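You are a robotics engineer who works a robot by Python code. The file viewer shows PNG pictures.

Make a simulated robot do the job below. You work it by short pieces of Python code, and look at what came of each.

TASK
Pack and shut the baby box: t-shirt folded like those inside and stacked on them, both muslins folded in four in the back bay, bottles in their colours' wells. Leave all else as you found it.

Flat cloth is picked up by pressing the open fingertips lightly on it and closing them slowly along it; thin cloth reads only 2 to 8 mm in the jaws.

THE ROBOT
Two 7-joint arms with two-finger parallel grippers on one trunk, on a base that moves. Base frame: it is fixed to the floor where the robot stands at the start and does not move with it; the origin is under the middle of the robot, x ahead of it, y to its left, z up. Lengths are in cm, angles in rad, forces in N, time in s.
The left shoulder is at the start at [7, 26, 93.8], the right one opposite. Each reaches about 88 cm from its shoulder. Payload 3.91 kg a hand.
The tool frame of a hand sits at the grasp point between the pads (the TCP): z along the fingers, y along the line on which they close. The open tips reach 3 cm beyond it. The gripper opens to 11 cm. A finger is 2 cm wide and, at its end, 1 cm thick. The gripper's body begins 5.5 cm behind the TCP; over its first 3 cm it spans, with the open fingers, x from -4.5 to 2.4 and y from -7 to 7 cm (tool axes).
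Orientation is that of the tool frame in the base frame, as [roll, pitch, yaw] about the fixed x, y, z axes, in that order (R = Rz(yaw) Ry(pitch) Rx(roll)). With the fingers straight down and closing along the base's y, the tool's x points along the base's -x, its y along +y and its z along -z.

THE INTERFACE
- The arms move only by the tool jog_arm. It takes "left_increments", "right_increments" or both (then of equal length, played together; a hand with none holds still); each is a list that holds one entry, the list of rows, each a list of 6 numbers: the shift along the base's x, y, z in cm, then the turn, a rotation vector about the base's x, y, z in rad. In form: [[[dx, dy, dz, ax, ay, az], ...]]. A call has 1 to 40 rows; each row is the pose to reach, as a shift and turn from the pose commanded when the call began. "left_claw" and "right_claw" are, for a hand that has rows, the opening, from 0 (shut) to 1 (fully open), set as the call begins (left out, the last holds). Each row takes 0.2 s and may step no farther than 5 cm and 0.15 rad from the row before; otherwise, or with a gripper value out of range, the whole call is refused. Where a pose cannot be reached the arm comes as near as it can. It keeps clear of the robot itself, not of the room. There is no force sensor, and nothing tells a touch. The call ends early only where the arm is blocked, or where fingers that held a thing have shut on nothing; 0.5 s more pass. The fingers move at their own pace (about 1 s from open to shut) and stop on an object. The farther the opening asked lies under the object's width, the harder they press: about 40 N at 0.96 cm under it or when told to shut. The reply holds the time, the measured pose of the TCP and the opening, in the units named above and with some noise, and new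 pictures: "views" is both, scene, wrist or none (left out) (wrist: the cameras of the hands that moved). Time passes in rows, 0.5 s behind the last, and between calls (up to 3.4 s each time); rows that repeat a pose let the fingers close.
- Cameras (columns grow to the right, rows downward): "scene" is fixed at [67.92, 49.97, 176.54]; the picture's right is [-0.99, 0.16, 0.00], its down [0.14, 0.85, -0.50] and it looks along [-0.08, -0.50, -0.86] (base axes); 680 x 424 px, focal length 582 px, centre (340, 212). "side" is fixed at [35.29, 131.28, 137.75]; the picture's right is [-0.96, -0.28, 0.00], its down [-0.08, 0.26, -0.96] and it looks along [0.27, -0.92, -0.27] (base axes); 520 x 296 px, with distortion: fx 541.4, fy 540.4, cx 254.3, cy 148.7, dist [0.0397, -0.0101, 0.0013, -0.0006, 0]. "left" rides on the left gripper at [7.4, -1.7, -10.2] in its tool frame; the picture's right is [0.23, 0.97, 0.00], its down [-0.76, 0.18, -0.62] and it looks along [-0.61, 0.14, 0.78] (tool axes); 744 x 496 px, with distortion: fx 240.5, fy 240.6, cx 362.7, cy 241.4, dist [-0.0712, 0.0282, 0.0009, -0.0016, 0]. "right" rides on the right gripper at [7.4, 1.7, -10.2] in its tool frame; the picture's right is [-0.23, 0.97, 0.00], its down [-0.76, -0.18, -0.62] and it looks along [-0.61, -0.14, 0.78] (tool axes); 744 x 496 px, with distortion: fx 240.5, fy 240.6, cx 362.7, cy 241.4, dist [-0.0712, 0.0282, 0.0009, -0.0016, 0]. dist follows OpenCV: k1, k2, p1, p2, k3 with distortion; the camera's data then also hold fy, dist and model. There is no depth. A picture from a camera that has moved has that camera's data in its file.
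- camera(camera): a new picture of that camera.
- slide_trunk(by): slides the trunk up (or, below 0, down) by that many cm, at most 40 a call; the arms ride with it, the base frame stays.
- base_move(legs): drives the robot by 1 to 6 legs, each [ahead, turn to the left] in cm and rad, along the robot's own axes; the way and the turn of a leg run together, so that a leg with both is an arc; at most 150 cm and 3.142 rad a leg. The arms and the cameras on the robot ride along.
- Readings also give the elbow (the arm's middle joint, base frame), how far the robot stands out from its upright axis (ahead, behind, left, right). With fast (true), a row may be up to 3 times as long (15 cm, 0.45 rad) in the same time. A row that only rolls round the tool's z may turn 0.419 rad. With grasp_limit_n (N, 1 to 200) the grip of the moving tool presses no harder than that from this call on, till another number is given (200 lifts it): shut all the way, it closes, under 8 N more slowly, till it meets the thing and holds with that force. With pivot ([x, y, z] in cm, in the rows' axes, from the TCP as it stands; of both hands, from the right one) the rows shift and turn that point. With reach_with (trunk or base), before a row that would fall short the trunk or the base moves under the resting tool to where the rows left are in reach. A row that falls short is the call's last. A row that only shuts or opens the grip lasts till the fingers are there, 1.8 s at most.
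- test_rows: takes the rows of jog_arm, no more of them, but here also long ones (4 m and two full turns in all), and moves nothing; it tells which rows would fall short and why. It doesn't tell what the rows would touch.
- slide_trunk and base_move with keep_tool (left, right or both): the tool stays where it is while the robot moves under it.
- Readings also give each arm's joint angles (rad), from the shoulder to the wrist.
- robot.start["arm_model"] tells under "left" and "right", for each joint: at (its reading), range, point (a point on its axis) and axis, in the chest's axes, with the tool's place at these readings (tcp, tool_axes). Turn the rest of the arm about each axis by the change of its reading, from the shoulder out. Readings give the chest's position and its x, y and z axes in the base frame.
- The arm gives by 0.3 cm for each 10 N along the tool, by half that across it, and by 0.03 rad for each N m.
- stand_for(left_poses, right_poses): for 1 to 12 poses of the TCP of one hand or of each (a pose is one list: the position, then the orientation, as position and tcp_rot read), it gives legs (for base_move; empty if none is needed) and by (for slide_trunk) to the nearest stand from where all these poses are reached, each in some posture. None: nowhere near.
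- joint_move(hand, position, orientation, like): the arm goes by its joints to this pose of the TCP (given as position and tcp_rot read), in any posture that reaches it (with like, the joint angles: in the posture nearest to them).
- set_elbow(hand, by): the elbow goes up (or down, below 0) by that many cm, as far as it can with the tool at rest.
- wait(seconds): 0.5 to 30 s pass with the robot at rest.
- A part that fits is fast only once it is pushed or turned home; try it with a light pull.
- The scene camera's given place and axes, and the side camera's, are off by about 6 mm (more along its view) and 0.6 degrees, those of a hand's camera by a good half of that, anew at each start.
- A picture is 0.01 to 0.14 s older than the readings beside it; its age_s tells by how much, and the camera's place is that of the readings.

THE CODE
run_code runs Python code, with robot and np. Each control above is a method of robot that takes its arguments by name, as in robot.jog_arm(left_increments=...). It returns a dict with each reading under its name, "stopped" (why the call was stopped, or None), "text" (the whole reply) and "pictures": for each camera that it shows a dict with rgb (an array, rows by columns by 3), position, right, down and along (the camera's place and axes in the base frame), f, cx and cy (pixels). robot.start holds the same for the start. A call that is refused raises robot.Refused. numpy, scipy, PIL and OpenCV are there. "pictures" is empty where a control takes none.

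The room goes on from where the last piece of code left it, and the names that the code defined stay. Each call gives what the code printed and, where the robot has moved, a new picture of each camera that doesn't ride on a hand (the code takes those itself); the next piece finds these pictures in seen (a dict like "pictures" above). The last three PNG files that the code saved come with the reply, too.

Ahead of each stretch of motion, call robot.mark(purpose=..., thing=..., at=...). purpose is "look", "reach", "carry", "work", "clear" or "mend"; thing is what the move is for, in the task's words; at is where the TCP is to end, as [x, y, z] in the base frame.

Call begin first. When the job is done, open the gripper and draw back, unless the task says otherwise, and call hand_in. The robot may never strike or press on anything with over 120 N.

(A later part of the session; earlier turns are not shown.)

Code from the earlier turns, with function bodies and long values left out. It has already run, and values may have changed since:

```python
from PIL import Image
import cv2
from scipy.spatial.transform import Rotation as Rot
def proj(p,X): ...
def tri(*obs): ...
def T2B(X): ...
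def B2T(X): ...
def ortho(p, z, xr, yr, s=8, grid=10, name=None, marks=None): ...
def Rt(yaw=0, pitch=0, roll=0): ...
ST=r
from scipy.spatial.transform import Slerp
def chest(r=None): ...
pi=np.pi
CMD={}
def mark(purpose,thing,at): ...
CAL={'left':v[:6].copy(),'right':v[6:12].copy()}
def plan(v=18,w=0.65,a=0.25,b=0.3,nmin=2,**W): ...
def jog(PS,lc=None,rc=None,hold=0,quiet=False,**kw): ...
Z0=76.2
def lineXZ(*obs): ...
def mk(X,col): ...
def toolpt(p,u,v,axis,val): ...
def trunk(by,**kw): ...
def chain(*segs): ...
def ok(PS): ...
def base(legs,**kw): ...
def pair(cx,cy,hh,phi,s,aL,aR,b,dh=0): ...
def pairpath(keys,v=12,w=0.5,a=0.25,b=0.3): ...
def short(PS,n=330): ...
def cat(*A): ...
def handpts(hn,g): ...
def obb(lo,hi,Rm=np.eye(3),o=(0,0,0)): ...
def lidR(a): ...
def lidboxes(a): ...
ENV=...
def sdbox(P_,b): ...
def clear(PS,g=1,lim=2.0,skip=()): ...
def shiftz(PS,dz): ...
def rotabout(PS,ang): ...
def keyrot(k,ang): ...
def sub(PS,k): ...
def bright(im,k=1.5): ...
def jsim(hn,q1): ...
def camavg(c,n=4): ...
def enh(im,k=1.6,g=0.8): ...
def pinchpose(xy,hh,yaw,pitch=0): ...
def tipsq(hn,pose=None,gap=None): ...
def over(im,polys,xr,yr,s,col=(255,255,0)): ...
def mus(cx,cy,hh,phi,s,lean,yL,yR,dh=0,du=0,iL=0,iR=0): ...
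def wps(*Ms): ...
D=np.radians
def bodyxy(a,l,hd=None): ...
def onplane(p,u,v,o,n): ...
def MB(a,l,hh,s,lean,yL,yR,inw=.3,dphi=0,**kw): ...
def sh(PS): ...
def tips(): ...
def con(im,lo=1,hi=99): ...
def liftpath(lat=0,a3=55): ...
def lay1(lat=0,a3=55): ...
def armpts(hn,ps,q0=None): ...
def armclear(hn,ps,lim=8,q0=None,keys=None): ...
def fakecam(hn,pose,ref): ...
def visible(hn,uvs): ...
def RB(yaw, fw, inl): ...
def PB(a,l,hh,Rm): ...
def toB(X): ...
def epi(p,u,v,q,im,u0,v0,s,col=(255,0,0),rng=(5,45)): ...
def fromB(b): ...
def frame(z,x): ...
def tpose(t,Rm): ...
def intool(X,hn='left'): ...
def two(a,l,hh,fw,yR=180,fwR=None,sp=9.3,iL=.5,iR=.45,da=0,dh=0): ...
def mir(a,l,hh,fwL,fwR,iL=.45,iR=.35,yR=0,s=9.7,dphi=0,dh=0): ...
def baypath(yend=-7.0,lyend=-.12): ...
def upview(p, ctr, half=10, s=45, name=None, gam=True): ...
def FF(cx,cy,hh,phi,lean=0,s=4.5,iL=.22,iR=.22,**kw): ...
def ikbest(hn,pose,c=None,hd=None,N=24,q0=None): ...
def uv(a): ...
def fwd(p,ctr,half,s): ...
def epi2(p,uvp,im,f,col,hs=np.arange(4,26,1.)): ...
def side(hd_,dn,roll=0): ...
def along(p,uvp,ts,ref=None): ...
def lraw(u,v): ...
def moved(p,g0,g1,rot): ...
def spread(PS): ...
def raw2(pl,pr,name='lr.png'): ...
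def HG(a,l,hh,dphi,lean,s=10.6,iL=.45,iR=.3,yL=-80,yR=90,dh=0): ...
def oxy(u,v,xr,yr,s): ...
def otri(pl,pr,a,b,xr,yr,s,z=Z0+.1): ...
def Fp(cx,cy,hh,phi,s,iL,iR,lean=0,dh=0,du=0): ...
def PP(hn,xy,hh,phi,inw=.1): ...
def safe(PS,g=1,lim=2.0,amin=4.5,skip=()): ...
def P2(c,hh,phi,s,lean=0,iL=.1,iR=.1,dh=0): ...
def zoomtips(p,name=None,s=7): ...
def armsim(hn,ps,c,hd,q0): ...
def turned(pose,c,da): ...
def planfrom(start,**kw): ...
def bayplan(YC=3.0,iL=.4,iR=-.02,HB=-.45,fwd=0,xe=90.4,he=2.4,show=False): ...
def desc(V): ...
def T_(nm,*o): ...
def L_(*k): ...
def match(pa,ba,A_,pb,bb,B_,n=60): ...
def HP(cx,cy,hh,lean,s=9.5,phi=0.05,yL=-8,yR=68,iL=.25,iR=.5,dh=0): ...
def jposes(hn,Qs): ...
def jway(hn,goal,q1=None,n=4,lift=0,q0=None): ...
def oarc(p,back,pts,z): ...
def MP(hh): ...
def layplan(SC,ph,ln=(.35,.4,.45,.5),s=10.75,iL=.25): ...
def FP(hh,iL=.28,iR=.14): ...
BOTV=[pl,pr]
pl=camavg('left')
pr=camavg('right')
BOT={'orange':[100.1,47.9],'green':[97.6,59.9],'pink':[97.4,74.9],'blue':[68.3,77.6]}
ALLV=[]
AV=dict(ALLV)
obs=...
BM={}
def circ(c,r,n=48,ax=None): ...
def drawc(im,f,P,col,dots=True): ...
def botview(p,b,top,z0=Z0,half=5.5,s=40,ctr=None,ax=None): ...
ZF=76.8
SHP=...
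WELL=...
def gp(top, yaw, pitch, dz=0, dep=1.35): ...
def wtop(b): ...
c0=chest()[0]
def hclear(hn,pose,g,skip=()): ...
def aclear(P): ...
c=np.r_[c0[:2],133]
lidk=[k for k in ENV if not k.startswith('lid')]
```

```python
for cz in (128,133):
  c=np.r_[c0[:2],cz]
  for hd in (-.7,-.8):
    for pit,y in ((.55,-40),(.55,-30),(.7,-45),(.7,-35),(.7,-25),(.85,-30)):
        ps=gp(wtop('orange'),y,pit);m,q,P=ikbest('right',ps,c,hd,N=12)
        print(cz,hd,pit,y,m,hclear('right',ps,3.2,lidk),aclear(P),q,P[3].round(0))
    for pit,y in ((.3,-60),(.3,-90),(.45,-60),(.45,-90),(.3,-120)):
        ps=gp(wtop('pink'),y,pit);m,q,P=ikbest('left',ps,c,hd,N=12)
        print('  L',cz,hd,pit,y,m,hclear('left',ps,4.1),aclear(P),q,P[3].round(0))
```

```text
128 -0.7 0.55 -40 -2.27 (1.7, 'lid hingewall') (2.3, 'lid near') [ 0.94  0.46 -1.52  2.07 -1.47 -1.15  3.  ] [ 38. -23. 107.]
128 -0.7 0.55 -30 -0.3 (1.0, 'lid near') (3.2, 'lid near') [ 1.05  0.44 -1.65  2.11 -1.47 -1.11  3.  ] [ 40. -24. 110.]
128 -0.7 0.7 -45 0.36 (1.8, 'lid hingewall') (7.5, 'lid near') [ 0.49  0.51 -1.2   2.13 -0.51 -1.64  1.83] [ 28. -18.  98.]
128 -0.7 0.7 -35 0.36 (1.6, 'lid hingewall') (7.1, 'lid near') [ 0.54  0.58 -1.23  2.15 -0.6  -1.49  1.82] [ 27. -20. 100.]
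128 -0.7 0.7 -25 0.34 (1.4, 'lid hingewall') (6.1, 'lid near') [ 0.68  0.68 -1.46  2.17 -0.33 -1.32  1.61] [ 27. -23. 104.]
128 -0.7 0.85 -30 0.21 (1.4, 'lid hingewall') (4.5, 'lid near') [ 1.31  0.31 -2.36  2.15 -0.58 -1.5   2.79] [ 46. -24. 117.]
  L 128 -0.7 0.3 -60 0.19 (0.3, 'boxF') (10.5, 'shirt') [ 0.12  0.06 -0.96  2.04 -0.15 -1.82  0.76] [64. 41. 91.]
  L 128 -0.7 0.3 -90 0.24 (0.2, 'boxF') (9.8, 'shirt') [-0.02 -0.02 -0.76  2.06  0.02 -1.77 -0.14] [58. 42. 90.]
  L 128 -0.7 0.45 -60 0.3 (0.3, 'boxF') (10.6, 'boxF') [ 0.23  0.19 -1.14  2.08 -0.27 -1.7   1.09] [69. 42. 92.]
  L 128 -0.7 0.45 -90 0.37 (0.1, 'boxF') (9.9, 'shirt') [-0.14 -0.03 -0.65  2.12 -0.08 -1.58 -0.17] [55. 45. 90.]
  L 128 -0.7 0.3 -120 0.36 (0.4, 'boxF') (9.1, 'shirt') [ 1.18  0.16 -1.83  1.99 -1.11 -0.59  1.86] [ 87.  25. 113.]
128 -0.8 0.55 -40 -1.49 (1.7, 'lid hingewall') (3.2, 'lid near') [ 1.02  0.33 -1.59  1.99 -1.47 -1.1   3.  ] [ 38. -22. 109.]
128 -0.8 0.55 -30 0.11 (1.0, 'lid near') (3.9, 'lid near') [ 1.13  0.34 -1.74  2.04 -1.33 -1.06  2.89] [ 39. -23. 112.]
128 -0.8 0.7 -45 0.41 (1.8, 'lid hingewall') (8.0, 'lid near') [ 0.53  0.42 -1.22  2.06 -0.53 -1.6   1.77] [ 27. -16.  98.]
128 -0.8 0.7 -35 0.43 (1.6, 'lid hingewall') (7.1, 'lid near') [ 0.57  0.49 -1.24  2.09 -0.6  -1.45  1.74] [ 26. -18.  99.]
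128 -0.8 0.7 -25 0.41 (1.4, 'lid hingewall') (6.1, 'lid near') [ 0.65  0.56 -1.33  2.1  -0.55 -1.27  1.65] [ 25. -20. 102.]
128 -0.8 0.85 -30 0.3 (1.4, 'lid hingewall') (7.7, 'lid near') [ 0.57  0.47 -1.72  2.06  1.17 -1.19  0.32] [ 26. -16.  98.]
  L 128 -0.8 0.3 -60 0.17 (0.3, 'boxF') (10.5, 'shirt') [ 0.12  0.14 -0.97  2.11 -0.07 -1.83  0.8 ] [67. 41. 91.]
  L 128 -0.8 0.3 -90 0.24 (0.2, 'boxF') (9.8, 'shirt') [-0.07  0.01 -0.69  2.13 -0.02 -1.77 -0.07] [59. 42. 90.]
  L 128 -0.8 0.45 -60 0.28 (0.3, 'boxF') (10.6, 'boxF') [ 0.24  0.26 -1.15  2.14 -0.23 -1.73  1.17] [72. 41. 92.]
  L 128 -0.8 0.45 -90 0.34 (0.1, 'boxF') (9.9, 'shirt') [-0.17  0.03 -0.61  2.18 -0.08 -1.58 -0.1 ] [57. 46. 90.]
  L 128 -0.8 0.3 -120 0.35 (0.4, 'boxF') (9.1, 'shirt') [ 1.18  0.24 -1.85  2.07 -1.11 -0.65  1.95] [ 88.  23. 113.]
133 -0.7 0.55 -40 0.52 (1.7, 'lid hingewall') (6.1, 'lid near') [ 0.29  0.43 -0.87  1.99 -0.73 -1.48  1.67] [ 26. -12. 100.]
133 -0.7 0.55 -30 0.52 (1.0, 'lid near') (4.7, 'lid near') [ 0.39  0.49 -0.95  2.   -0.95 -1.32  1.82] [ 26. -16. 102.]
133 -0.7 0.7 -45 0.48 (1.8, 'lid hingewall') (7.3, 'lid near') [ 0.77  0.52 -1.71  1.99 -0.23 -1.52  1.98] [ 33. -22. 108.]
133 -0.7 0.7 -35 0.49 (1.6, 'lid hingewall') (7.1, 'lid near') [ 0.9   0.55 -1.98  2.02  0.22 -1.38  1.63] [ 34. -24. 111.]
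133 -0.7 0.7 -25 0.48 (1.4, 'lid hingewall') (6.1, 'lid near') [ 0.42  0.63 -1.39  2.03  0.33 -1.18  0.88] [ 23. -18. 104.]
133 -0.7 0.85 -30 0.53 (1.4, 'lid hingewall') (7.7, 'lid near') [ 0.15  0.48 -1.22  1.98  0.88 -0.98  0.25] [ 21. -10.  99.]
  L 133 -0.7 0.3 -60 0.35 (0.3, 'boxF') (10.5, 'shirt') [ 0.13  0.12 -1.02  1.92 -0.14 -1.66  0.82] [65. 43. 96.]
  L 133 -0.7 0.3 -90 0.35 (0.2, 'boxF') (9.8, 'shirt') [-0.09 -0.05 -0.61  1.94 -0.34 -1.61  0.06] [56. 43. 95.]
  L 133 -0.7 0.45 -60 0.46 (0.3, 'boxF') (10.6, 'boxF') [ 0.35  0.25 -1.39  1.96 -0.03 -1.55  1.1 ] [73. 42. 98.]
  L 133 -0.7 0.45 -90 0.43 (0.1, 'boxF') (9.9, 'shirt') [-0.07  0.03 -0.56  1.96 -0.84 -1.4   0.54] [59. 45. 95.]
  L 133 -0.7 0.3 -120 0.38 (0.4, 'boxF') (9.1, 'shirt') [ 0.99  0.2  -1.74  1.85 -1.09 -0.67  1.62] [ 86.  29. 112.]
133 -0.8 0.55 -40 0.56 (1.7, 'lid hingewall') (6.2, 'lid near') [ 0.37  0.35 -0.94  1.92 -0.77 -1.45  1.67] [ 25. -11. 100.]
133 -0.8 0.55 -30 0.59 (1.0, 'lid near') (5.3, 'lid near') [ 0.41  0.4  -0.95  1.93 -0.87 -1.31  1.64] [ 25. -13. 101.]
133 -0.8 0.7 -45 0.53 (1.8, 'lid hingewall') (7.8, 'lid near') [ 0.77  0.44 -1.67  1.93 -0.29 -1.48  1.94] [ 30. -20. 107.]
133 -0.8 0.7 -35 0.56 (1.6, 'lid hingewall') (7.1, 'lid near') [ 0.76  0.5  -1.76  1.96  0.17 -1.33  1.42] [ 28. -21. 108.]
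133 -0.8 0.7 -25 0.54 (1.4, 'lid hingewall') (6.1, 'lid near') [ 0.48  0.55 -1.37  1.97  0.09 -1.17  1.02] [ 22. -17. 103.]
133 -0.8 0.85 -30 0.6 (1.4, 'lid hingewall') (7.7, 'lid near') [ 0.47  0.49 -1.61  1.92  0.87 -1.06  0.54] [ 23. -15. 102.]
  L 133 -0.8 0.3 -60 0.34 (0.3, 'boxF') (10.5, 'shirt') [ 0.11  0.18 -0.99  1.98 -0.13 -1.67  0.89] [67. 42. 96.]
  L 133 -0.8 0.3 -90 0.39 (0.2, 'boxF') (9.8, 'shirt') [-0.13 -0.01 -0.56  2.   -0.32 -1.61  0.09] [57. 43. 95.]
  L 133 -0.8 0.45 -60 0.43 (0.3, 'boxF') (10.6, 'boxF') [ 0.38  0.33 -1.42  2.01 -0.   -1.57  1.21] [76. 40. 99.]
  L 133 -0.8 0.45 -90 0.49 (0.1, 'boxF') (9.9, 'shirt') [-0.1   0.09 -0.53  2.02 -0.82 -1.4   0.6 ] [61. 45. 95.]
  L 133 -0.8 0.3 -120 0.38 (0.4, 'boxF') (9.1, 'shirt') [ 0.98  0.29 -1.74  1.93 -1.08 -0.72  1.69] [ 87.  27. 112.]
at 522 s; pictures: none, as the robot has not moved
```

```python
def ang(a,b): d=np.array(b[:2])-a[:2];return np.arctan2(d[1],d[0])
for bx,by,cz in ((34,45,131),(34,45,136),(36,48,131)):
    c=np.array([bx,by,cz]);print('---',c)
    hw=(ang(c,WELL['pink'])+ang(c,WELL['orange']))/2+.03
    for pit,y in ((.4,-60),(.4,-45),(.55,-60),(.55,-45),(.55,-30)):
        ps=gp(wtop('orange'),y,pit);m,q,P=ikbest('right',ps,c,hw,N=12)
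        print('R or',round(hw,2),pit,y,m,hclear('right',ps,3.2,lidk),aclear(P),q,P[3].round(0))
    for pit,y in ((.35,-60),(.35,-90),(.35,-120)):
        ps=gp(wtop('pink'),y,pit);m,q,P=ikbest('left',ps,c,hw,N=12)
        print('L pk',pit,y,m,hclear('left',ps,4.1),aclear(P),q,P[3].round(0))
    hp=ang(c,BM['orange'])+.1
    for hn,b,pit,y in (('right','orange',.5,0),('right','orange',.5,25),('left','pink',.35,-10),('left','pink',.35,-35)):
        ps=gp(BM[b],np.degrees(hp)+y,pit);m,q,P=ikbest(hn,ps,c,hp,N=12)
        print('pick',b,round(hp,2),pit,y,m,hclear(hn,ps,5,[b]),aclear(P),q,P[3].round(0))
```

```text
--- [ 34  45 131]
R or -0.98 0.4 -60 0.26 (1.9, 'lid hingewall') (4.6, 'lid near') [ 0.73  0.07 -0.75  1.25 -1.21 -1.3   1.96] [ 31.   2. 104.]
R or -0.98 0.4 -45 0.32 (1.4, 'lid near') (5.0, 'lid near') [ 0.98  0.21 -1.26  1.31 -1.15 -0.85  2.09] [ 29.  -5. 111.]
R or -0.98 0.55 -60 0.57 (2.0, 'lid hingewall') (7.7, 'lid near') [ 0.69  0.17 -0.93  1.42 -0.85 -1.31  1.8 ] [ 27.   2. 103.]
R or -0.98 0.55 -45 0.58 (1.7, 'lid hingewall') (6.6, 'lid near') [ 0.74  0.25 -1.    1.46 -0.88 -1.11  1.68] [ 25.  -1. 105.]
R or -0.98 0.55 -30 0.63 (1.0, 'lid near') (5.3, 'lid near') [ 0.92  0.35 -1.31  1.47 -0.83 -0.79  1.68] [ 24.  -6. 110.]
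L pk 0.35 -60 0.37 (0.3, 'boxF') (10.6, 'shirt') [ 0.26  0.03 -0.74  1.74 -0.27 -1.64  0.96] [65. 43. 95.]
L pk 0.35 -90 0.29 (0.2, 'boxF') (9.8, 'shirt') [ 1.    0.24 -1.55  1.69 -1.17 -0.8   2.19] [ 82.  31. 111.]
L pk 0.35 -120 0.43 (0.5, 'boxF') (9.0, 'shirt') [ 1.03  0.31 -1.57  1.66 -1.04 -0.55  1.56] [ 84.  32. 112.]
pick orange 0.15 0.5 0 0.53 (4.6, 'sill') (8.3, 'sill') [ 0.89  0.13 -1.07  1.11 -0.85 -1.02  1.8 ] [ 75.  22. 108.]
pick orange 0.15 0.5 25 0.64 (3.1, 'sill') (7.1, 'sill') [ 1.01  0.24 -1.32  1.14 -0.83 -0.63  1.6 ] [ 77.  19. 112.]
pick pink 0.15 0.35 -10 0.57 (3.8, 'table2') (7.7, 'pink') [ 0.69  0.19 -0.36  1.03 -0.89 -1.13  0.97] [ 62.  81. 104.]
pick pink 0.15 0.35 -35 0.48 (3.9, 'table2') (7.6, 'pink') [ 1.03  0.37 -1.21  0.92 -0.99 -0.37  1.21] [ 67.  87. 113.]
--- [ 34  45 136]
R or -0.98 0.4 -60 0.52 (1.9, 'lid hingewall') (5.9, 'lid near') [ 0.75  0.12 -0.98  1.17 -0.92 -1.14  1.86] [ 30.   1. 109.]
R or -0.98 0.4 -45 0.54 (1.4, 'lid near') (5.1, 'lid near') [ 0.78  0.18 -1.03  1.21 -0.93 -0.98  1.67] [ 28.  -0. 110.]
R or -0.98 0.55 -60 0.59 (2.0, 'lid hingewall') (7.7, 'lid near') [ 0.72  0.19 -1.14  1.31 -0.6  -1.17  1.75] [ 27.   1. 109.]
R or -0.98 0.55 -45 0.67 (1.7, 'lid hingewall') (6.6, 'lid near') [ 0.78  0.27 -1.24  1.35 -0.64 -0.97  1.66] [ 25.  -2. 110.]
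R or -0.98 0.55 -30 0.73 (1.0, 'lid near') (5.3, 'lid near') [ 0.85  0.33 -1.33  1.35 -0.65 -0.75  1.5 ] [ 24.  -4. 112.]
L pk 0.35 -60 0.48 (0.3, 'boxF') (10.6, 'shirt') [ 0.31  0.08 -0.81  1.59 -0.47 -1.48  1.23] [ 68.  43. 101.]
L pk 0.35 -90 0.47 (0.2, 'boxF') (9.8, 'shirt') [ 0.31  0.07 -0.6   1.56 -0.99 -1.3   1.03] [ 68.  42. 101.]
L pk 0.35 -120 0.48 (0.5, 'boxF') (9.0, 'shirt') [ 0.85  0.3  -1.41  1.51 -0.99 -0.63  1.3 ] [ 82.  35. 112.]
pick orange 0.15 0.5 0 0.51 (4.6, 'sill') (8.3, 'sill') [ 0.86  0.1  -1.18  0.97 -0.64 -0.92  1.69] [ 74.  23. 112.]
pick orange 0.15 0.5 25 0.59 (3.1, 'sill') (7.1, 'sill') [ 0.94  0.19 -1.33  1.   -0.68 -0.58  1.45] [ 76.  21. 114.]
pick pink 0.15 0.35 -10 0.65 (3.8, 'table2') (7.7, 'pink') [ 0.79  0.25 -0.77  0.84 -0.81 -0.8   1.17] [ 64.  83. 112.]
pick pink 0.15 0.35 -35 0.6 (3.9, 'table2') (7.6, 'pink') [ 0.77  0.2  -0.46  0.72 -0.86 -0.8   0.49] [ 64.  82. 111.]
--- [ 36  48 131]
R or -1.05 0.4 -60 0.33 (1.9, 'lid hingewall') (5.5, 'lid near') [ 0.8   0.09 -0.84  1.18 -1.13 -1.18  1.88] [ 31.   4. 106.]
R or -1.05 0.4 -45 0.38 (1.4, 'lid near') (5.1, 'lid near') [ 1.01  0.2  -1.27  1.23 -1.09 -0.78  1.96] [ 29.  -1. 112.]
R or -1.05 0.55 -60 0.58 (2.0, 'lid hingewall') (7.7, 'lid near') [ 0.77  0.17 -1.01  1.35 -0.85 -1.2   1.81] [ 27.   3. 105.]
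R or -1.05 0.55 -45 0.62 (1.7, 'lid hingewall') (6.6, 'lid near') [ 0.8   0.25 -1.06  1.38 -0.85 -1.    1.63] [ 25.   2. 106.]
R or -1.05 0.55 -30 0.66 (1.0, 'lid near') (5.3, 'lid near') [ 0.96  0.33 -1.33  1.39 -0.8  -0.69  1.6 ] [ 24.  -2. 111.]
L pk 0.35 -60 0.37 (0.3, 'boxF') (10.6, 'shirt') [ 0.3   0.02 -0.76  1.68 -0.25 -1.64  1.01] [68. 43. 96.]
L pk 0.35 -90 0.28 (0.2, 'boxF') (9.8, 'shirt') [ 0.18 -0.12 -0.37  1.7  -0.61 -1.56  0.47] [62. 44. 95.]
L pk 0.35 -120 0.42 (0.5, 'boxF') (9.0, 'shirt') [ 1.03  0.29 -1.55  1.61 -1.04 -0.56  1.59] [ 85.  31. 112.]
pick orange 0.1 0.5 0 0.55 (4.7, 'sill') (8.3, 'sill') [ 0.84  0.14 -1.03  1.2  -0.89 -1.1   1.83] [ 75.  23. 107.]
pick orange 0.1 0.5 25 0.61 (3.4, 'sill') (7.3, 'sill') [ 0.99  0.27 -1.31  1.24 -0.85 -0.69  1.65] [ 78.  19. 111.]
pick pink 0.1 0.35 -10 0.5 (3.8, 'table2') (7.7, 'pink') [ 0.57  0.17 -0.23  1.21 -0.97 -1.24  0.98] [ 62.  82. 101.]
pick pink 0.1 0.35 -35 0.47 (3.9, 'table2') (7.6, 'pink') [ 1.    0.47 -1.26  1.14 -0.99 -0.41  1.34] [ 69.  92. 113.]
at 522 s; pictures: none, as the robot has not moved
```

```python
print(ST['stands out'],ST['robot x, y, heading'])
tg=np.array([25,72,0.])
c=[]
for n,p in ALLV+[('now',pr),('nowl',pl)]+[(k,globals()[k]) for k in ('LB',)]:
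    u=proj(p,T2B(tg))[0]
    if 15<u[0]<730 and 15<u[1]<480 and (u[1]<250 or abs(u[0]-365)>230): c.append((n,p))
print([n for n,p in c])
ims=[enh(ortho(p,0,(-10,70),(30,120),s=4,grid=10)) for n,p in c[:6]]
while len(ims)<6: ims.append(np.zeros_like(ims[0]))
Image.fromarray(np.vstack([np.hstack(ims[:3]),np.hstack(ims[3:6])])).save('f.png')
raw2(pl,pr)
```

```text
[66.0, 28.0, 40.0, 33.0] [17.67, 43.98, 0.027]
['MV0', 'MV1', 'TEAL11', 'BOTV1', 'P1', 'LB', 'now', 'LB']
at 522 s; pictures: f.png, lr.png
```

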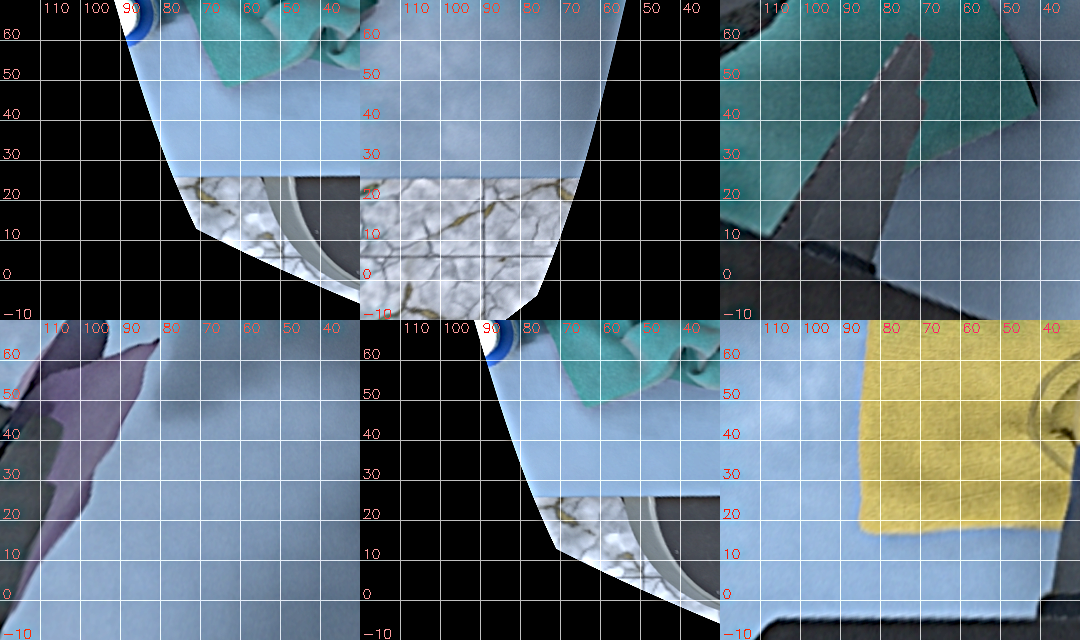

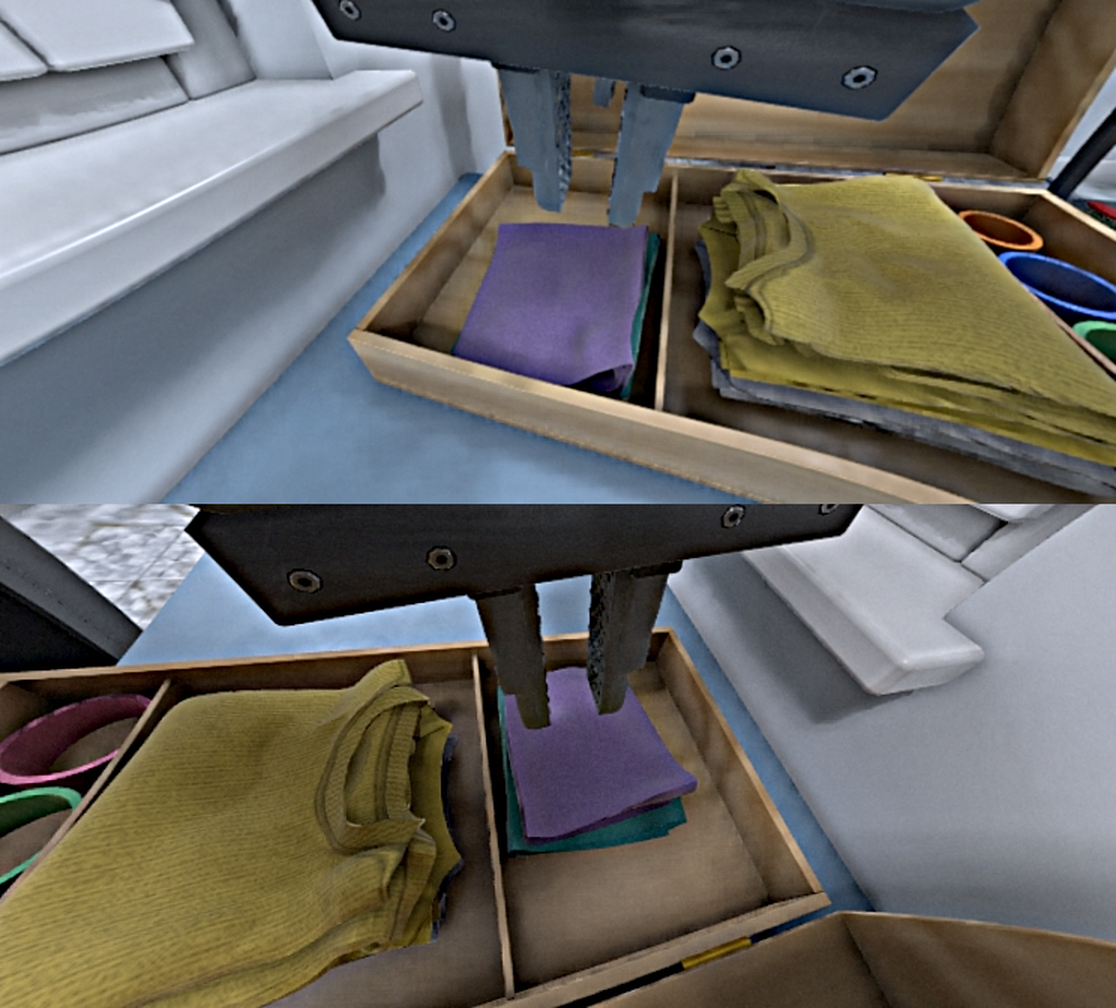

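```python
c=np.r_[c0[:2],133];hp=.32
for hn,b,pit,y in (('right','orange',.5,10),('right','orange',.5,30),('right','orange',.5,45),('left','pink',.35,-10),('left','pink',.4,-20),('left','pink',.4,-35)):
    ps=gp(BM[b],np.degrees(hp)+y,pit);m,q,P=ikbest(hn,ps,c,hp,N=12)
    print('pick',b,round(hp,2),pit,y,m,hclear(hn,ps,5,[b]),aclear(P),q,P[3].round(0))
c=np.array([27.,41,133]);hw=-.8
for pit,y in ((.5,-60),(.5,-50),(.5,-40)):
    ps=gp(wtop('orange'),y,pit);m,q,P=ikbest('right',ps,c,hw,N=12)
    print('R or',round(hw,2),pit,y,m,hclear('right',ps,3.2,lidk),aclear(P),q,P[3].round(0))
for pit,y in ((.4,-60),(.4,-90),(.4,-110),(.4,-125)):
    ps=gp(wtop('pink'),y,pit);m,q,P=ikbest('left',ps,c,hw,N=12)
    print('L pk',pit,y,m,hclear('left',ps,4.1),aclear(P),q,P[3].round(0))
hp=.55
for hn,b,pit,y in (('right','green',.4,0),('right','green',.4,20),('left','blue',.35,-20),('left','blue',.35,-45)):
    ps=gp(BM[b],np.degrees(hp)+y,pit);m,q,P=ikbest(hn,ps,c,hp,N=12)
    print('pick',b,round(hp,2),pit,y,m,hclear(hn,ps,5,[b,'bluecap']),aclear(P),q,P[3].round(0))
hw=-.87
for pit,y in ((.4,-45),(.4,-30),(.4,-10)):
    ps=gp(wtop('green'),y,pit);m,q,P=ikbest('right',ps,c,hw,N=12)
    print('R gr',round(hw,2),pit,y,m,hclear('right',ps,3.8),aclear(P),q,P[3].round(0))
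for pit,y in ((.35,-70),(.35,-90),(.35,-110)):
    ps=gp(wtop('blue'),y,pit);m,q,P=ikbest('left',ps,c,hw,N=12)
    print('L bl',pit,y,m,hclear('left',ps,3.5),aclear(P),q,P[3].round(0))
```

```text
pick orange 0.32 0.5 10 0.49 (3.6, 'sill') (7.5, 'sill') [ 0.93  0.09 -1.21  1.01 -0.75 -0.86  1.67] [ 81.  17. 111.]
pick orange 0.32 0.5 30 0.55 (1.8, 'sill') (5.9, 'sill') [ 1.    0.15 -1.34  1.01 -0.76 -0.57  1.47] [ 83.  15. 113.]
pick orange 0.32 0.5 45 0.56 (0.7, 'sill') (4.4, 'sill') [ 1.05  0.16 -1.41  0.95 -0.77 -0.34  1.26] [ 84.  15. 115.]
pick pink 0.32 0.35 -10 0.58 (3.9, 'table2') (7.7, 'pink') [ 0.86  0.18 -0.48  0.62 -0.71 -0.88  0.78] [ 62.  72. 111.]
pick pink 0.32 0.4 -20 0.61 (3.8, 'table2') (7.6, 'pink') [ 0.84  0.2  -0.46  0.64 -0.75 -0.79  0.63] [ 61.  72. 110.]
pick pink 0.32 0.4 -35 0.45 (3.8, 'table2') (7.6, 'pink') [ 0.88  0.17 -0.27  0.49 -0.76 -0.8   0.19] [ 63.  72. 112.]
R or -0.8 0.5 -60 0.56 (1.9, 'lid hingewall') (7.1, 'lid near') [ 0.63  0.15 -0.83  1.37 -0.8  -1.39  1.81] [ 27.  -2. 104.]
R or -0.8 0.5 -50 0.6 (1.8, 'lid hingewall') (6.5, 'lid near') [ 0.65  0.2  -0.86  1.4  -0.85 -1.28  1.74] [ 26.  -3. 104.]
R or -0.8 0.5 -40 0.56 (1.6, 'lid near') (5.7, 'lid near') [ 0.7   0.27 -0.95  1.42 -0.91 -1.12  1.72] [ 25.  -6. 106.]
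L pk 0.4 -60 0.47 (0.3, 'boxF') (10.8, 'shirt') [ 0.38  0.06 -0.72  1.6  -0.94 -1.43  1.43] [62. 43. 99.]
L pk 0.4 -90 0.42 (0.2, 'boxF') (9.8, 'shirt') [ 0.82  0.28 -1.33  1.59 -1.05 -0.82  1.65] [ 75.  39. 108.]
L pk 0.4 -110 0.48 (0.4, 'boxF') (9.2, 'shirt') [ 0.92  0.31 -1.43  1.55 -0.98 -0.58  1.34] [ 77.  39. 111.]
L pk 0.4 -125 0.49 (0.5, 'shirt') (8.8, 'shirt') [ 0.98  0.3  -1.49  1.48 -0.98 -0.4   1.1 ] [ 78.  38. 112.]
pick green 0.55 0.4 0 0.59 (5.2, 'sill') (8.7, 'sill') [ 0.95  0.28 -1.01  0.87 -0.88 -0.74  1.58] [ 77.  32. 113.]
pick green 0.55 0.4 20 0.61 (3.6, 'sill') (7.4, 'sill') [ 1.08  0.34 -1.36  0.86 -0.85 -0.36  1.49] [ 80.  31. 116.]
pick blue 0.55 0.35 -20 0.34 (3.0, 'table2') (9.4, 'bluecap') [ 0.32 -0.06 -0.18  1.55 -0.89 -1.5   0.74] [33. 72. 98.]
pick blue 0.55 0.35 -45 0.44 (2.9, 'table2') (9.4, 'bluecap') [ 1.    0.4  -1.42  1.49 -1.03 -0.55  1.59] [ 39.  93. 114.]
R gr -0.87 0.4 -45 0.38 (1.9, 'boxF') (11.7, 'lid near') [ 0.57 -0.02 -0.8   1.39 -1.08 -1.42  1.79] [ 28.   4. 102.]
R gr -0.87 0.4 -30 0.29 (2.1, 'boxF') (10.6, 'lid near') [ 0.86  0.11 -1.25  1.41 -1.18 -0.99  2.07] [ 30.  -4. 109.]
R gr -0.87 0.4 -10 0.44 (2.5, 'boxF') (9.6, 'lid near') [ 0.97  0.18 -1.44  1.44 -1.02 -0.73  1.78] [ 29.  -8. 112.]
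L bl 0.35 -70 0.35 (1.8, 'shirt') (10.7, 'lid near') [ 0.68 -0.05 -0.74  1.2  -1.08 -1.25  1.46] [ 65.  30. 105.]
L bl 0.35 -90 0.36 (1.9, 'shirt') (11.2, 'lid near') [ 0.96  0.08 -1.26  1.19 -1.1  -0.71  1.6 ] [ 72.  28. 112.]
L bl 0.35 -110 0.42 (1.8, 'shirt') (10.8, 'shirt') [ 1.06  0.1  -1.43  1.15 -1.04 -0.44  1.33] [ 73.  27. 115.]
at 522 s; pictures: none, as the robot has not moved
```

```python
ENV['teal']=(np.array([87.,-5,76]),np.array([101.3,10.3,79.5]),np.eye(3),np.zeros(3))
c0,hd0=chest();da=.32-hd0;an=np.linspace(0,da,12)
SW={h_:[turned(CMD[h_],c0,a) for a in an] for h_ in CMD};clear(SW,1.8,lim=6)
for h_ in SW: armsim(h_,SW[h_],c0,hd0+an,ST[h_+'_joint angles'])
```

```text
clear: {('right', 'lid top'): (2.6, 1.0, (8.2, 1.9, -11.0)), ('right', 'handle'): (4.6, 1.0, (8.2, 1.9, -11.0)), ('right', 'sill'): (5.1, 9.0, (0.6, -1.4, 1.0)), 'hands': (4.8, 12.0)}
  left clear (13.4, 'wall', 1, 5) err 0.00 margin 0.43 q [ 1.32  0.3  -1.69  1.6  -1.03 -0.47  1.68] elbow [ 66.6  76.  123.5]
  right clear (8.3, 'lid top', 1, 15) err 0.00 margin 0.36 q [ 1.45  0.07 -1.84  1.14 -1.1  -0.06  0.61] elbow [ 87.1  19.6 127.5]
at 522 s; pictures: none, as the robot has not moved
```

```python
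mark('reach','orange and pink bottles',BM['orange']+[0,0,1.3])
base([[0,da]]);HD=chest()[1];print(chest(),tips())
pl=camavg('left');pr=camavg('right');raw2(pl,pr)
hp=HD
GO=dict(left=gp(BM['pink'],np.degrees(hp)-18,.38,dep=1.2),right=gp(BM['orange'],np.degrees(hp)+5,.5))
def back(ps,d,up=0): return (ps[0]-d*ps[1][:,2]+[0,0,up],ps[1])
PRE={h:back(GO[h],4.5,1.5) for h in GO}
print(PRE['left'][0],PRE['right'][0],CMD['left'][0],CMD['right'][0])
```

```text
left T[88.2 52.2 94. ] rot[2.97 0.36 2.86] gap 1.76
right T[95.9 44.6 94.1] rot[-2.97  0.04 -0.28] gap 1.82
base T[36.5 30.2] hd 0.314 chest z 133.0 t 524.5 | stopped: None
qL [1.395, 0.274, -1.819, 1.613, -0.948, -0.424, 1.738] qR [1.518, 0.056, -2.011, 1.187, -0.981, 0.03, 0.707]
(array([ 36.66303835,  30.10862367, 133.        ]), 0.31399999999999995) [array([89.25710999, 51.86405597, 91.18506639]), array([96.21660093, 45.02681711, 91.15797106])]
[94.88692169 74.99045932 89.04498477] [97.12627995 46.71101072 90.42186921] [88.15250959 52.23147952 93.95      ] [95.93364413 44.57353951 94.11      ]
at 525 s; pictures: scene, side, lr.png
```

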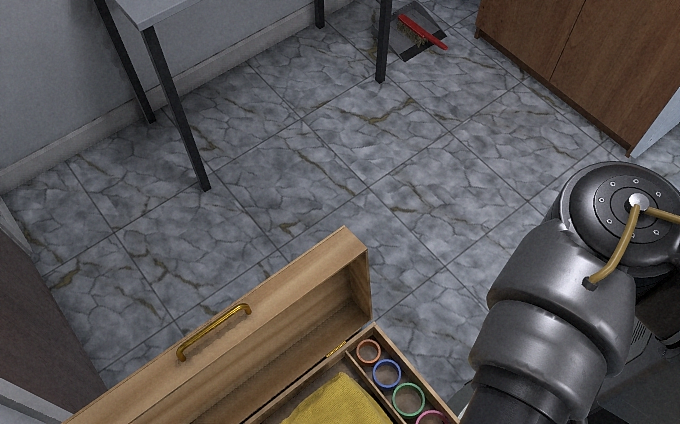

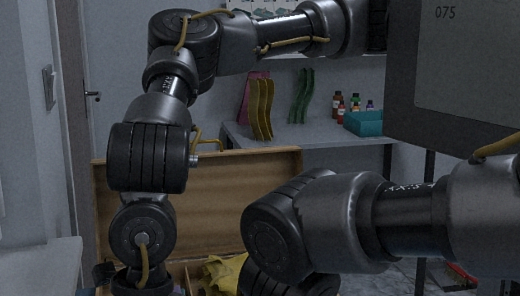

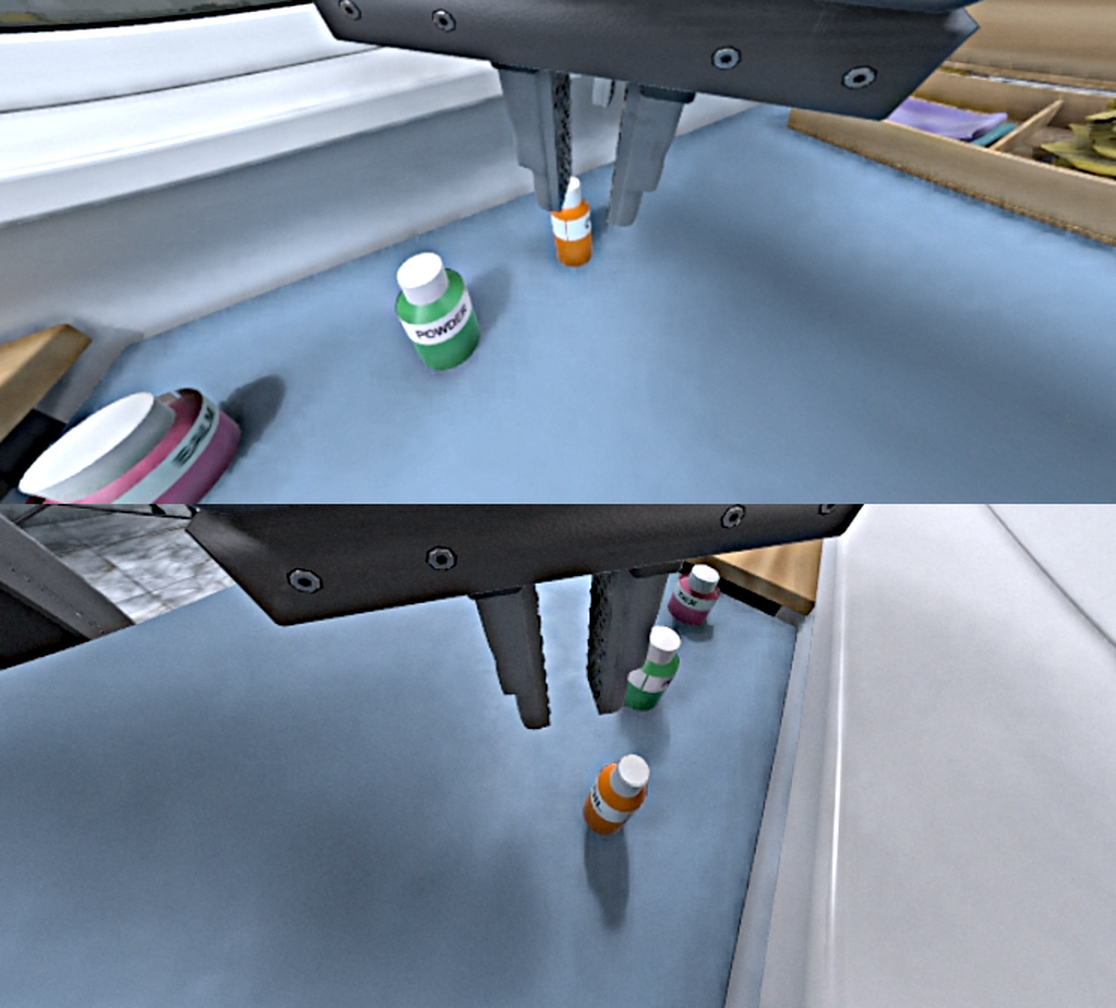

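```python
BOTV+= [pl,pr]
def mixp(a,b,t,dp=(0,0,0)): return (a[0]*(1-t)+b[0]*t+np.array(dp),Slerp([0,1],Rot.from_matrix([a[1],b[1]]))(t).as_matrix())
PS=plan(v=16,w=.7,left=[mixp(CMD['left'],PRE['left'],.55,(-1,0,1.5)),PRE['left']],right=[mixp(CMD['right'],PRE['right'],.55,(-1,0,.5)),PRE['right']])
if safe(PS,5,lim=3): 
    jog(PS,lc=5.5,rc=4.5)
    pl=camavg('left');pr=camavg('right');BOTV+=[pl,pr]
    Image.fromarray(np.vstack([np.hstack([botview(p,b,BM[b]) for p in ps]) for b,ps in (('pink',(pl,BOTV[3])),('orange',(pr,BOTV[3])))])).save('b.png')
```

```text
19 OK
clear: {('left', 'pink'): (2.0, 19.0, (0.6, -2.8, 2.6)), 'hands': (4.8, 1.0)}
  left arm clear (12.7, 'sill', 19) q [ 1.2   0.43 -1.5   0.98 -0.92 -0.28  1.66]
  right arm clear (10.4, 'wall', 1) q [ 1.06  0.11 -1.32  1.19 -1.07 -0.89  2.18]
left at [94.9  75.03 89.01] err [ 0.01  0.04 -0.03] [ 0.001 -0.002  0.001] gap 5.47 q [ 1.28  0.42 -1.72  1.   -0.83 -0.18  1.79]
right at [97.1  46.75 90.46] err [-0.03  0.04  0.04] [ 0.002 -0.     0.004] gap 4.51 q [ 1.19  0.1  -1.57  1.21 -1.03 -0.74  2.37]
chest z 133.07 t 528.7
at 529 s; pictures: scene, side, b.png
```

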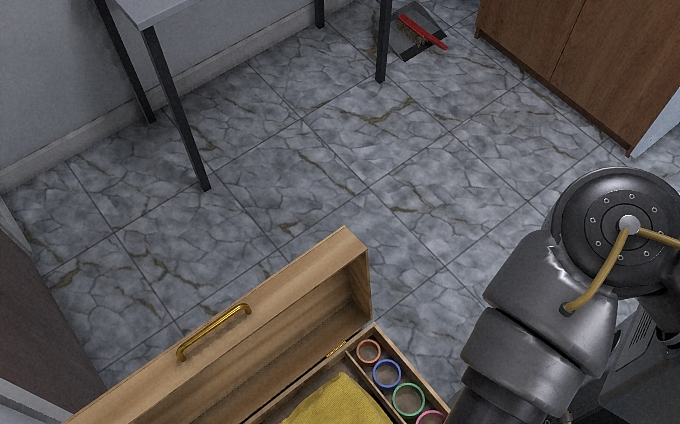

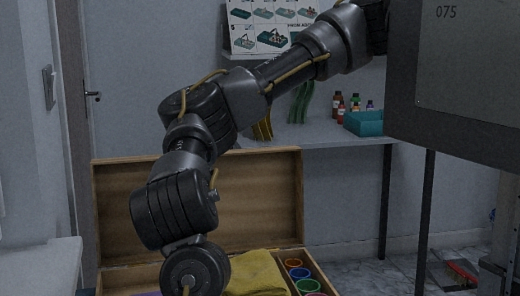

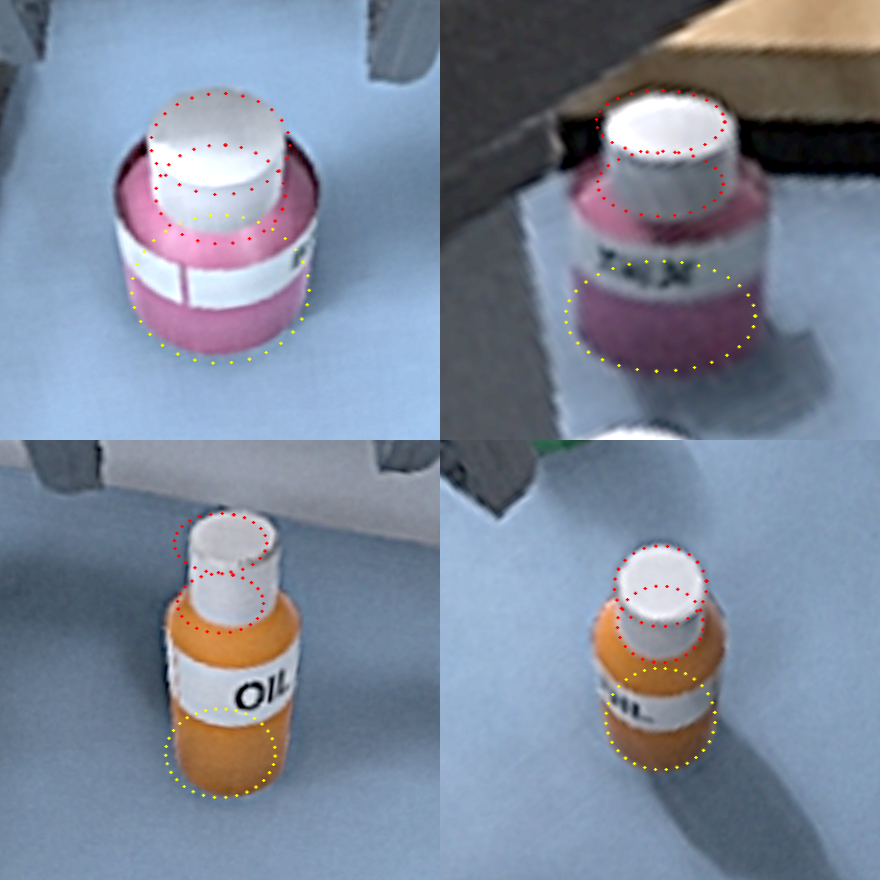

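```python
def bpt(p,b,top,u,v,half=5.5,s=40):
    ctr=np.array(top)-[0,0,SHP[b]['H']/2];return (p,*upview(p,ctr,half,s)[1](u,v))
X,e=tri(bpt(pl,'pink',BM['pink'],217,136),bpt(BOTV[3],'pink',BM['pink'],228,125));Xp=B2T(X);print(Xp,e)
X,e=tri(bpt(pr,'orange',BM['orange'],233,99),bpt(BOTV[3],'orange',BM['orange'],221,141));Xo=B2T(X);print(Xo,e)
Image.fromarray(np.vstack([np.hstack([botview(p,b,T_) for p in ps]) for b,T_,ps in (('pink',Xp,(pl,BOTV[3])),('orange',Xo,(pr,BOTV[3])))])).save('b.png')
```

```text
[97.6510931  75.06253538 81.65      ] [0.04, 0.04]
[100.12331459  47.79986271  83.92      ] [0.13, 0.13]
at 529 s; pictures: b.png
```

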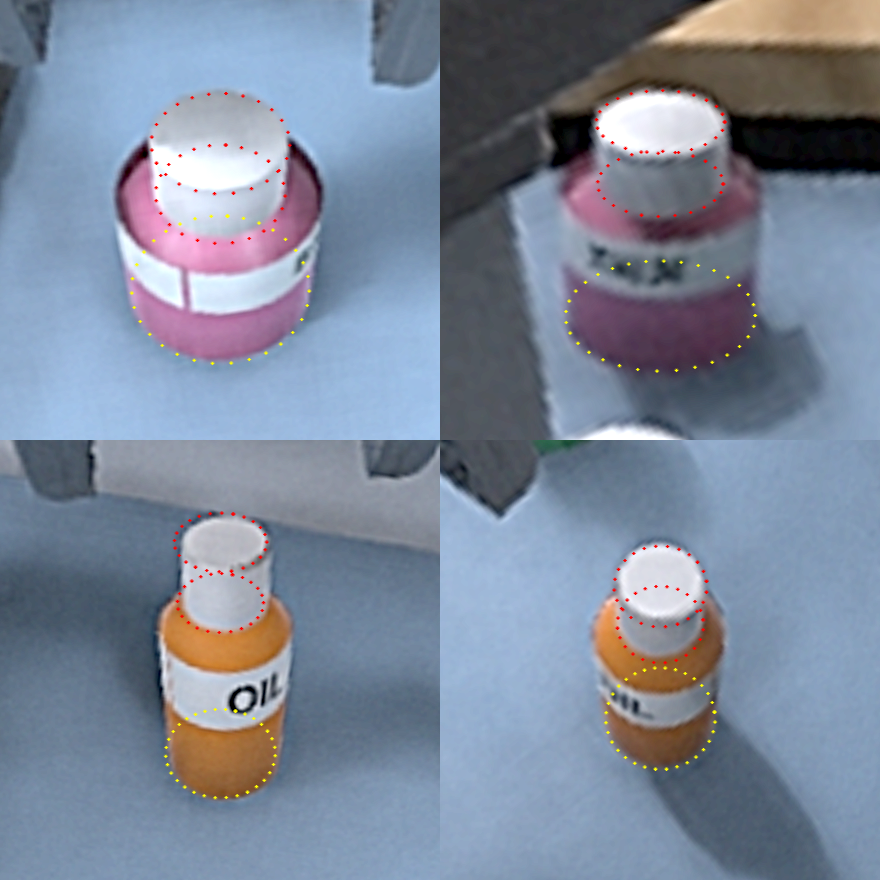

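```python
def tipover(p,gap,half=5,s=50,extra=None):
    P,R=p['tool'];ctr=P+R@[0,0,3.5];im=np.ascontiguousarray(upview(p,ctr,half,s)[0]);f=fwd(p,ctr,half,s)
    for sg in (1,-1):
        pts=[P+R@[x,sg*gap/2,z] for x in (1,) for z in np.arange(-2,3.01,.25)]+[P+R@[x,sg*gap/2,3] for x in np.arange(-1,1,.25)]+[P+R@[1,sg*(gap/2+y),3] for y in np.arange(0,1.01,.25)]
        drawc(im,f,pts,(255,0,0))
    return im
Image.fromarray(np.hstack([tipover(pl,ST['left_finger_gap']),tipover(pr,ST['right_finger_gap'])])).save('b.png');print(CAL)
```

```text
{'left': array([ 0.56018651,  0.05164938,  0.4365055 ,  0.0008155 , -0.01013895,
       -0.00283447]), 'right': array([-0.23789826, -0.10476372,  0.73150089, -0.00689979, -0.00149187,
       -0.00585166])}
at 529 s; pictures: b.png
```

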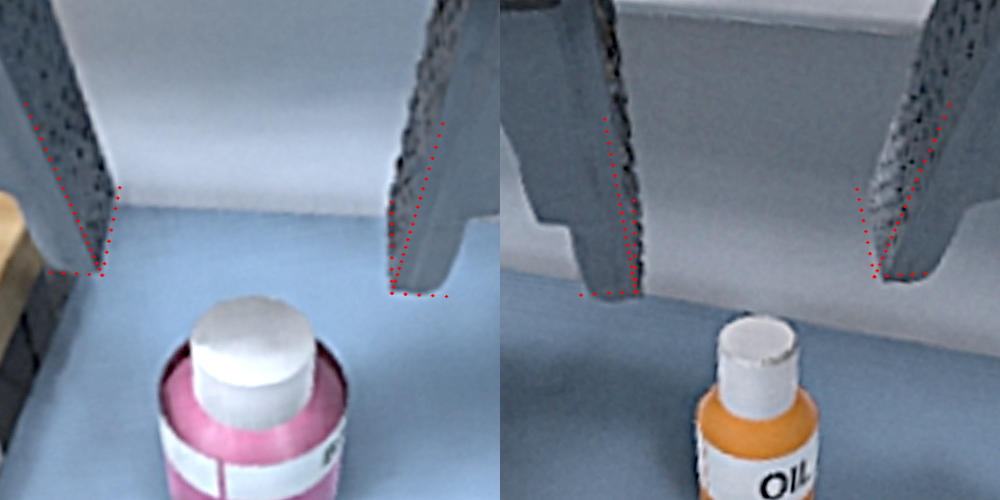

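```python
CAL['right']=CAL['right']+np.array([-.14,0,0,0,0,0])
BM['pink']=np.array([97.65,75.06,81.72]);BM['orange']=np.array([100.15,47.8,83.78])
SHP['orange']['H']=7.7;SHP['pink']['H']=5.65
GO=dict(left=gp(BM['pink'],np.degrees(hp)-18,.38,dep=1.2),right=gp(BM['orange'],np.degrees(hp)+5,.5,dep=1.25))
PS=plan(v=7,**{h:[back(GO[h],2,.3),GO[h]] for h in GO})
if safe(PS,5,lim=3,skip=('pink','orange')):
    jog(PS)
    pl=camavg('left');pr=camavg('right')
    Image.fromarray(np.vstack([np.hstack([tipover(pl,ST['left_finger_gap'],s=44),tipover(pr,ST['right_finger_gap'],s=44)]),np.hstack([botview(pl,'pink',BM['pink']),botview(pr,'orange',BM['orange'])])])).save('b.png')
```

```text
6 OK
clear: {}
  left arm clear (7.7, 'pink', 6) q [ 1.16  0.26 -1.65  0.61 -0.76 -0.09  1.57]
  right arm clear (7.8, 'sill', 6) q [ 1.05  0.05 -1.47  0.97 -0.81 -0.75  2.02]
left at [96.76 75.13 83.3 ] err [-0.01  0.07 -0.01] [ 0.001 -0.002  0.   ] gap 5.47 q [ 1.19  0.26 -1.76  0.63 -0.73 -0.04  1.66]
right at [99.16 47.41 85.17] err [0.03 0.04 0.01] [ 0.    -0.001  0.004] gap 4.51 q [ 1.14  0.04 -1.67  0.98 -0.81 -0.63  2.2 ]
chest z 133.05 t 530.4
at 530 s; pictures: scene, side, b.png
```

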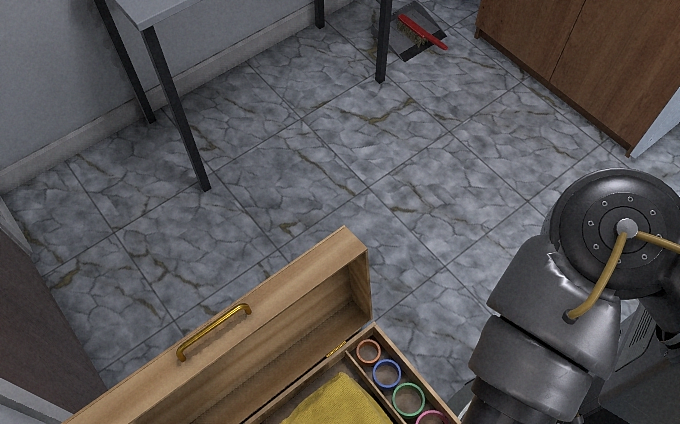

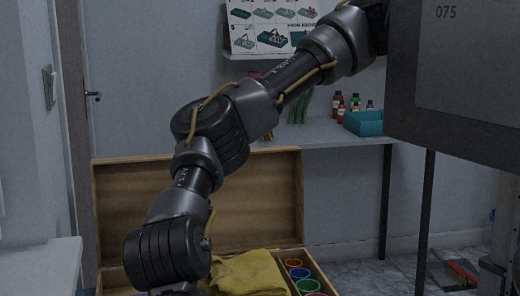

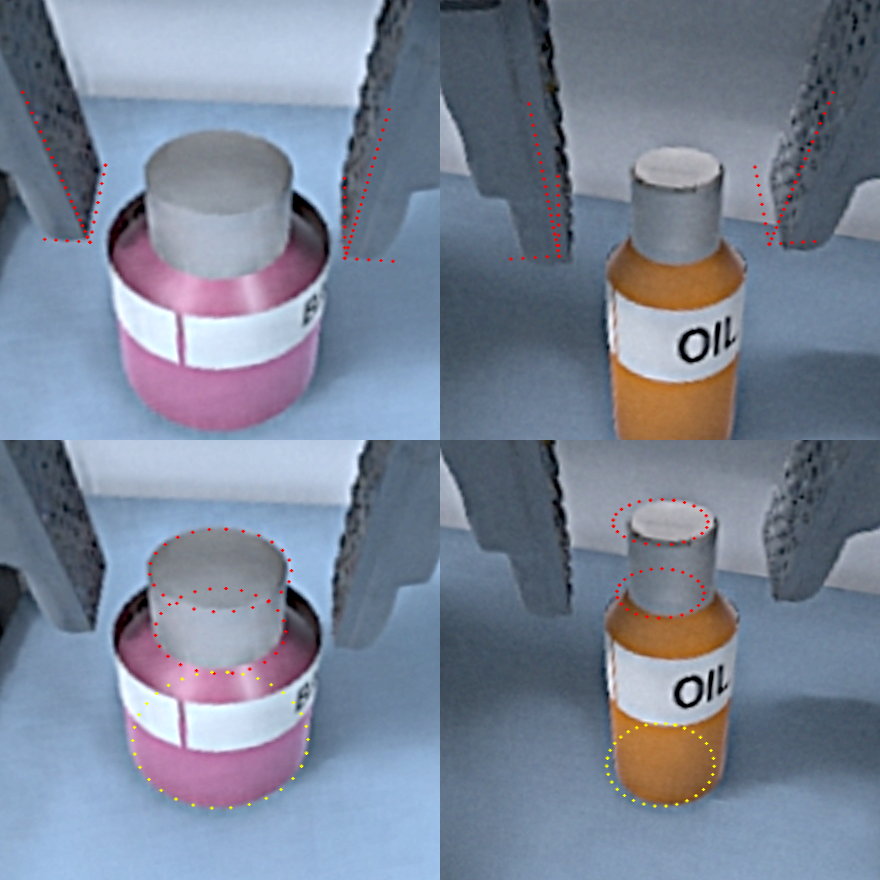

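```python
CAL['right']=CAL['right']+np.array([.28,0,0,0,0,0])
jog({h:[GO[h]]*3 for h in GO},lc=0,rc=0,grasp_limit_n=25)
pl=camavg('left');pr=camavg('right')
Image.fromarray(np.vstack([np.hstack([tipover(pl,ST['left_finger_gap'],s=44),tipover(pr,ST['right_finger_gap'],s=44)]),np.hstack([botview(pl,'pink',BM['pink']),botview(pr,'orange',BM['orange'])])])).save('b.png')
```

```text
left at [96.77 75.12 83.31] err [-0.01  0.06  0.  ] [ 0.001 -0.002  0.001] gap 2.98 q [ 1.19  0.26 -1.75  0.63 -0.73 -0.04  1.66]
right at [99.1  47.39 85.21] err [-0.03  0.02  0.05] [-0.003 -0.002  0.003] gap 1.86 q [ 1.14  0.04 -1.66  0.98 -0.82 -0.63  2.2 ]
chest z 133.05 t 532.1
at 532 s; pictures: scene, side, b.png
```

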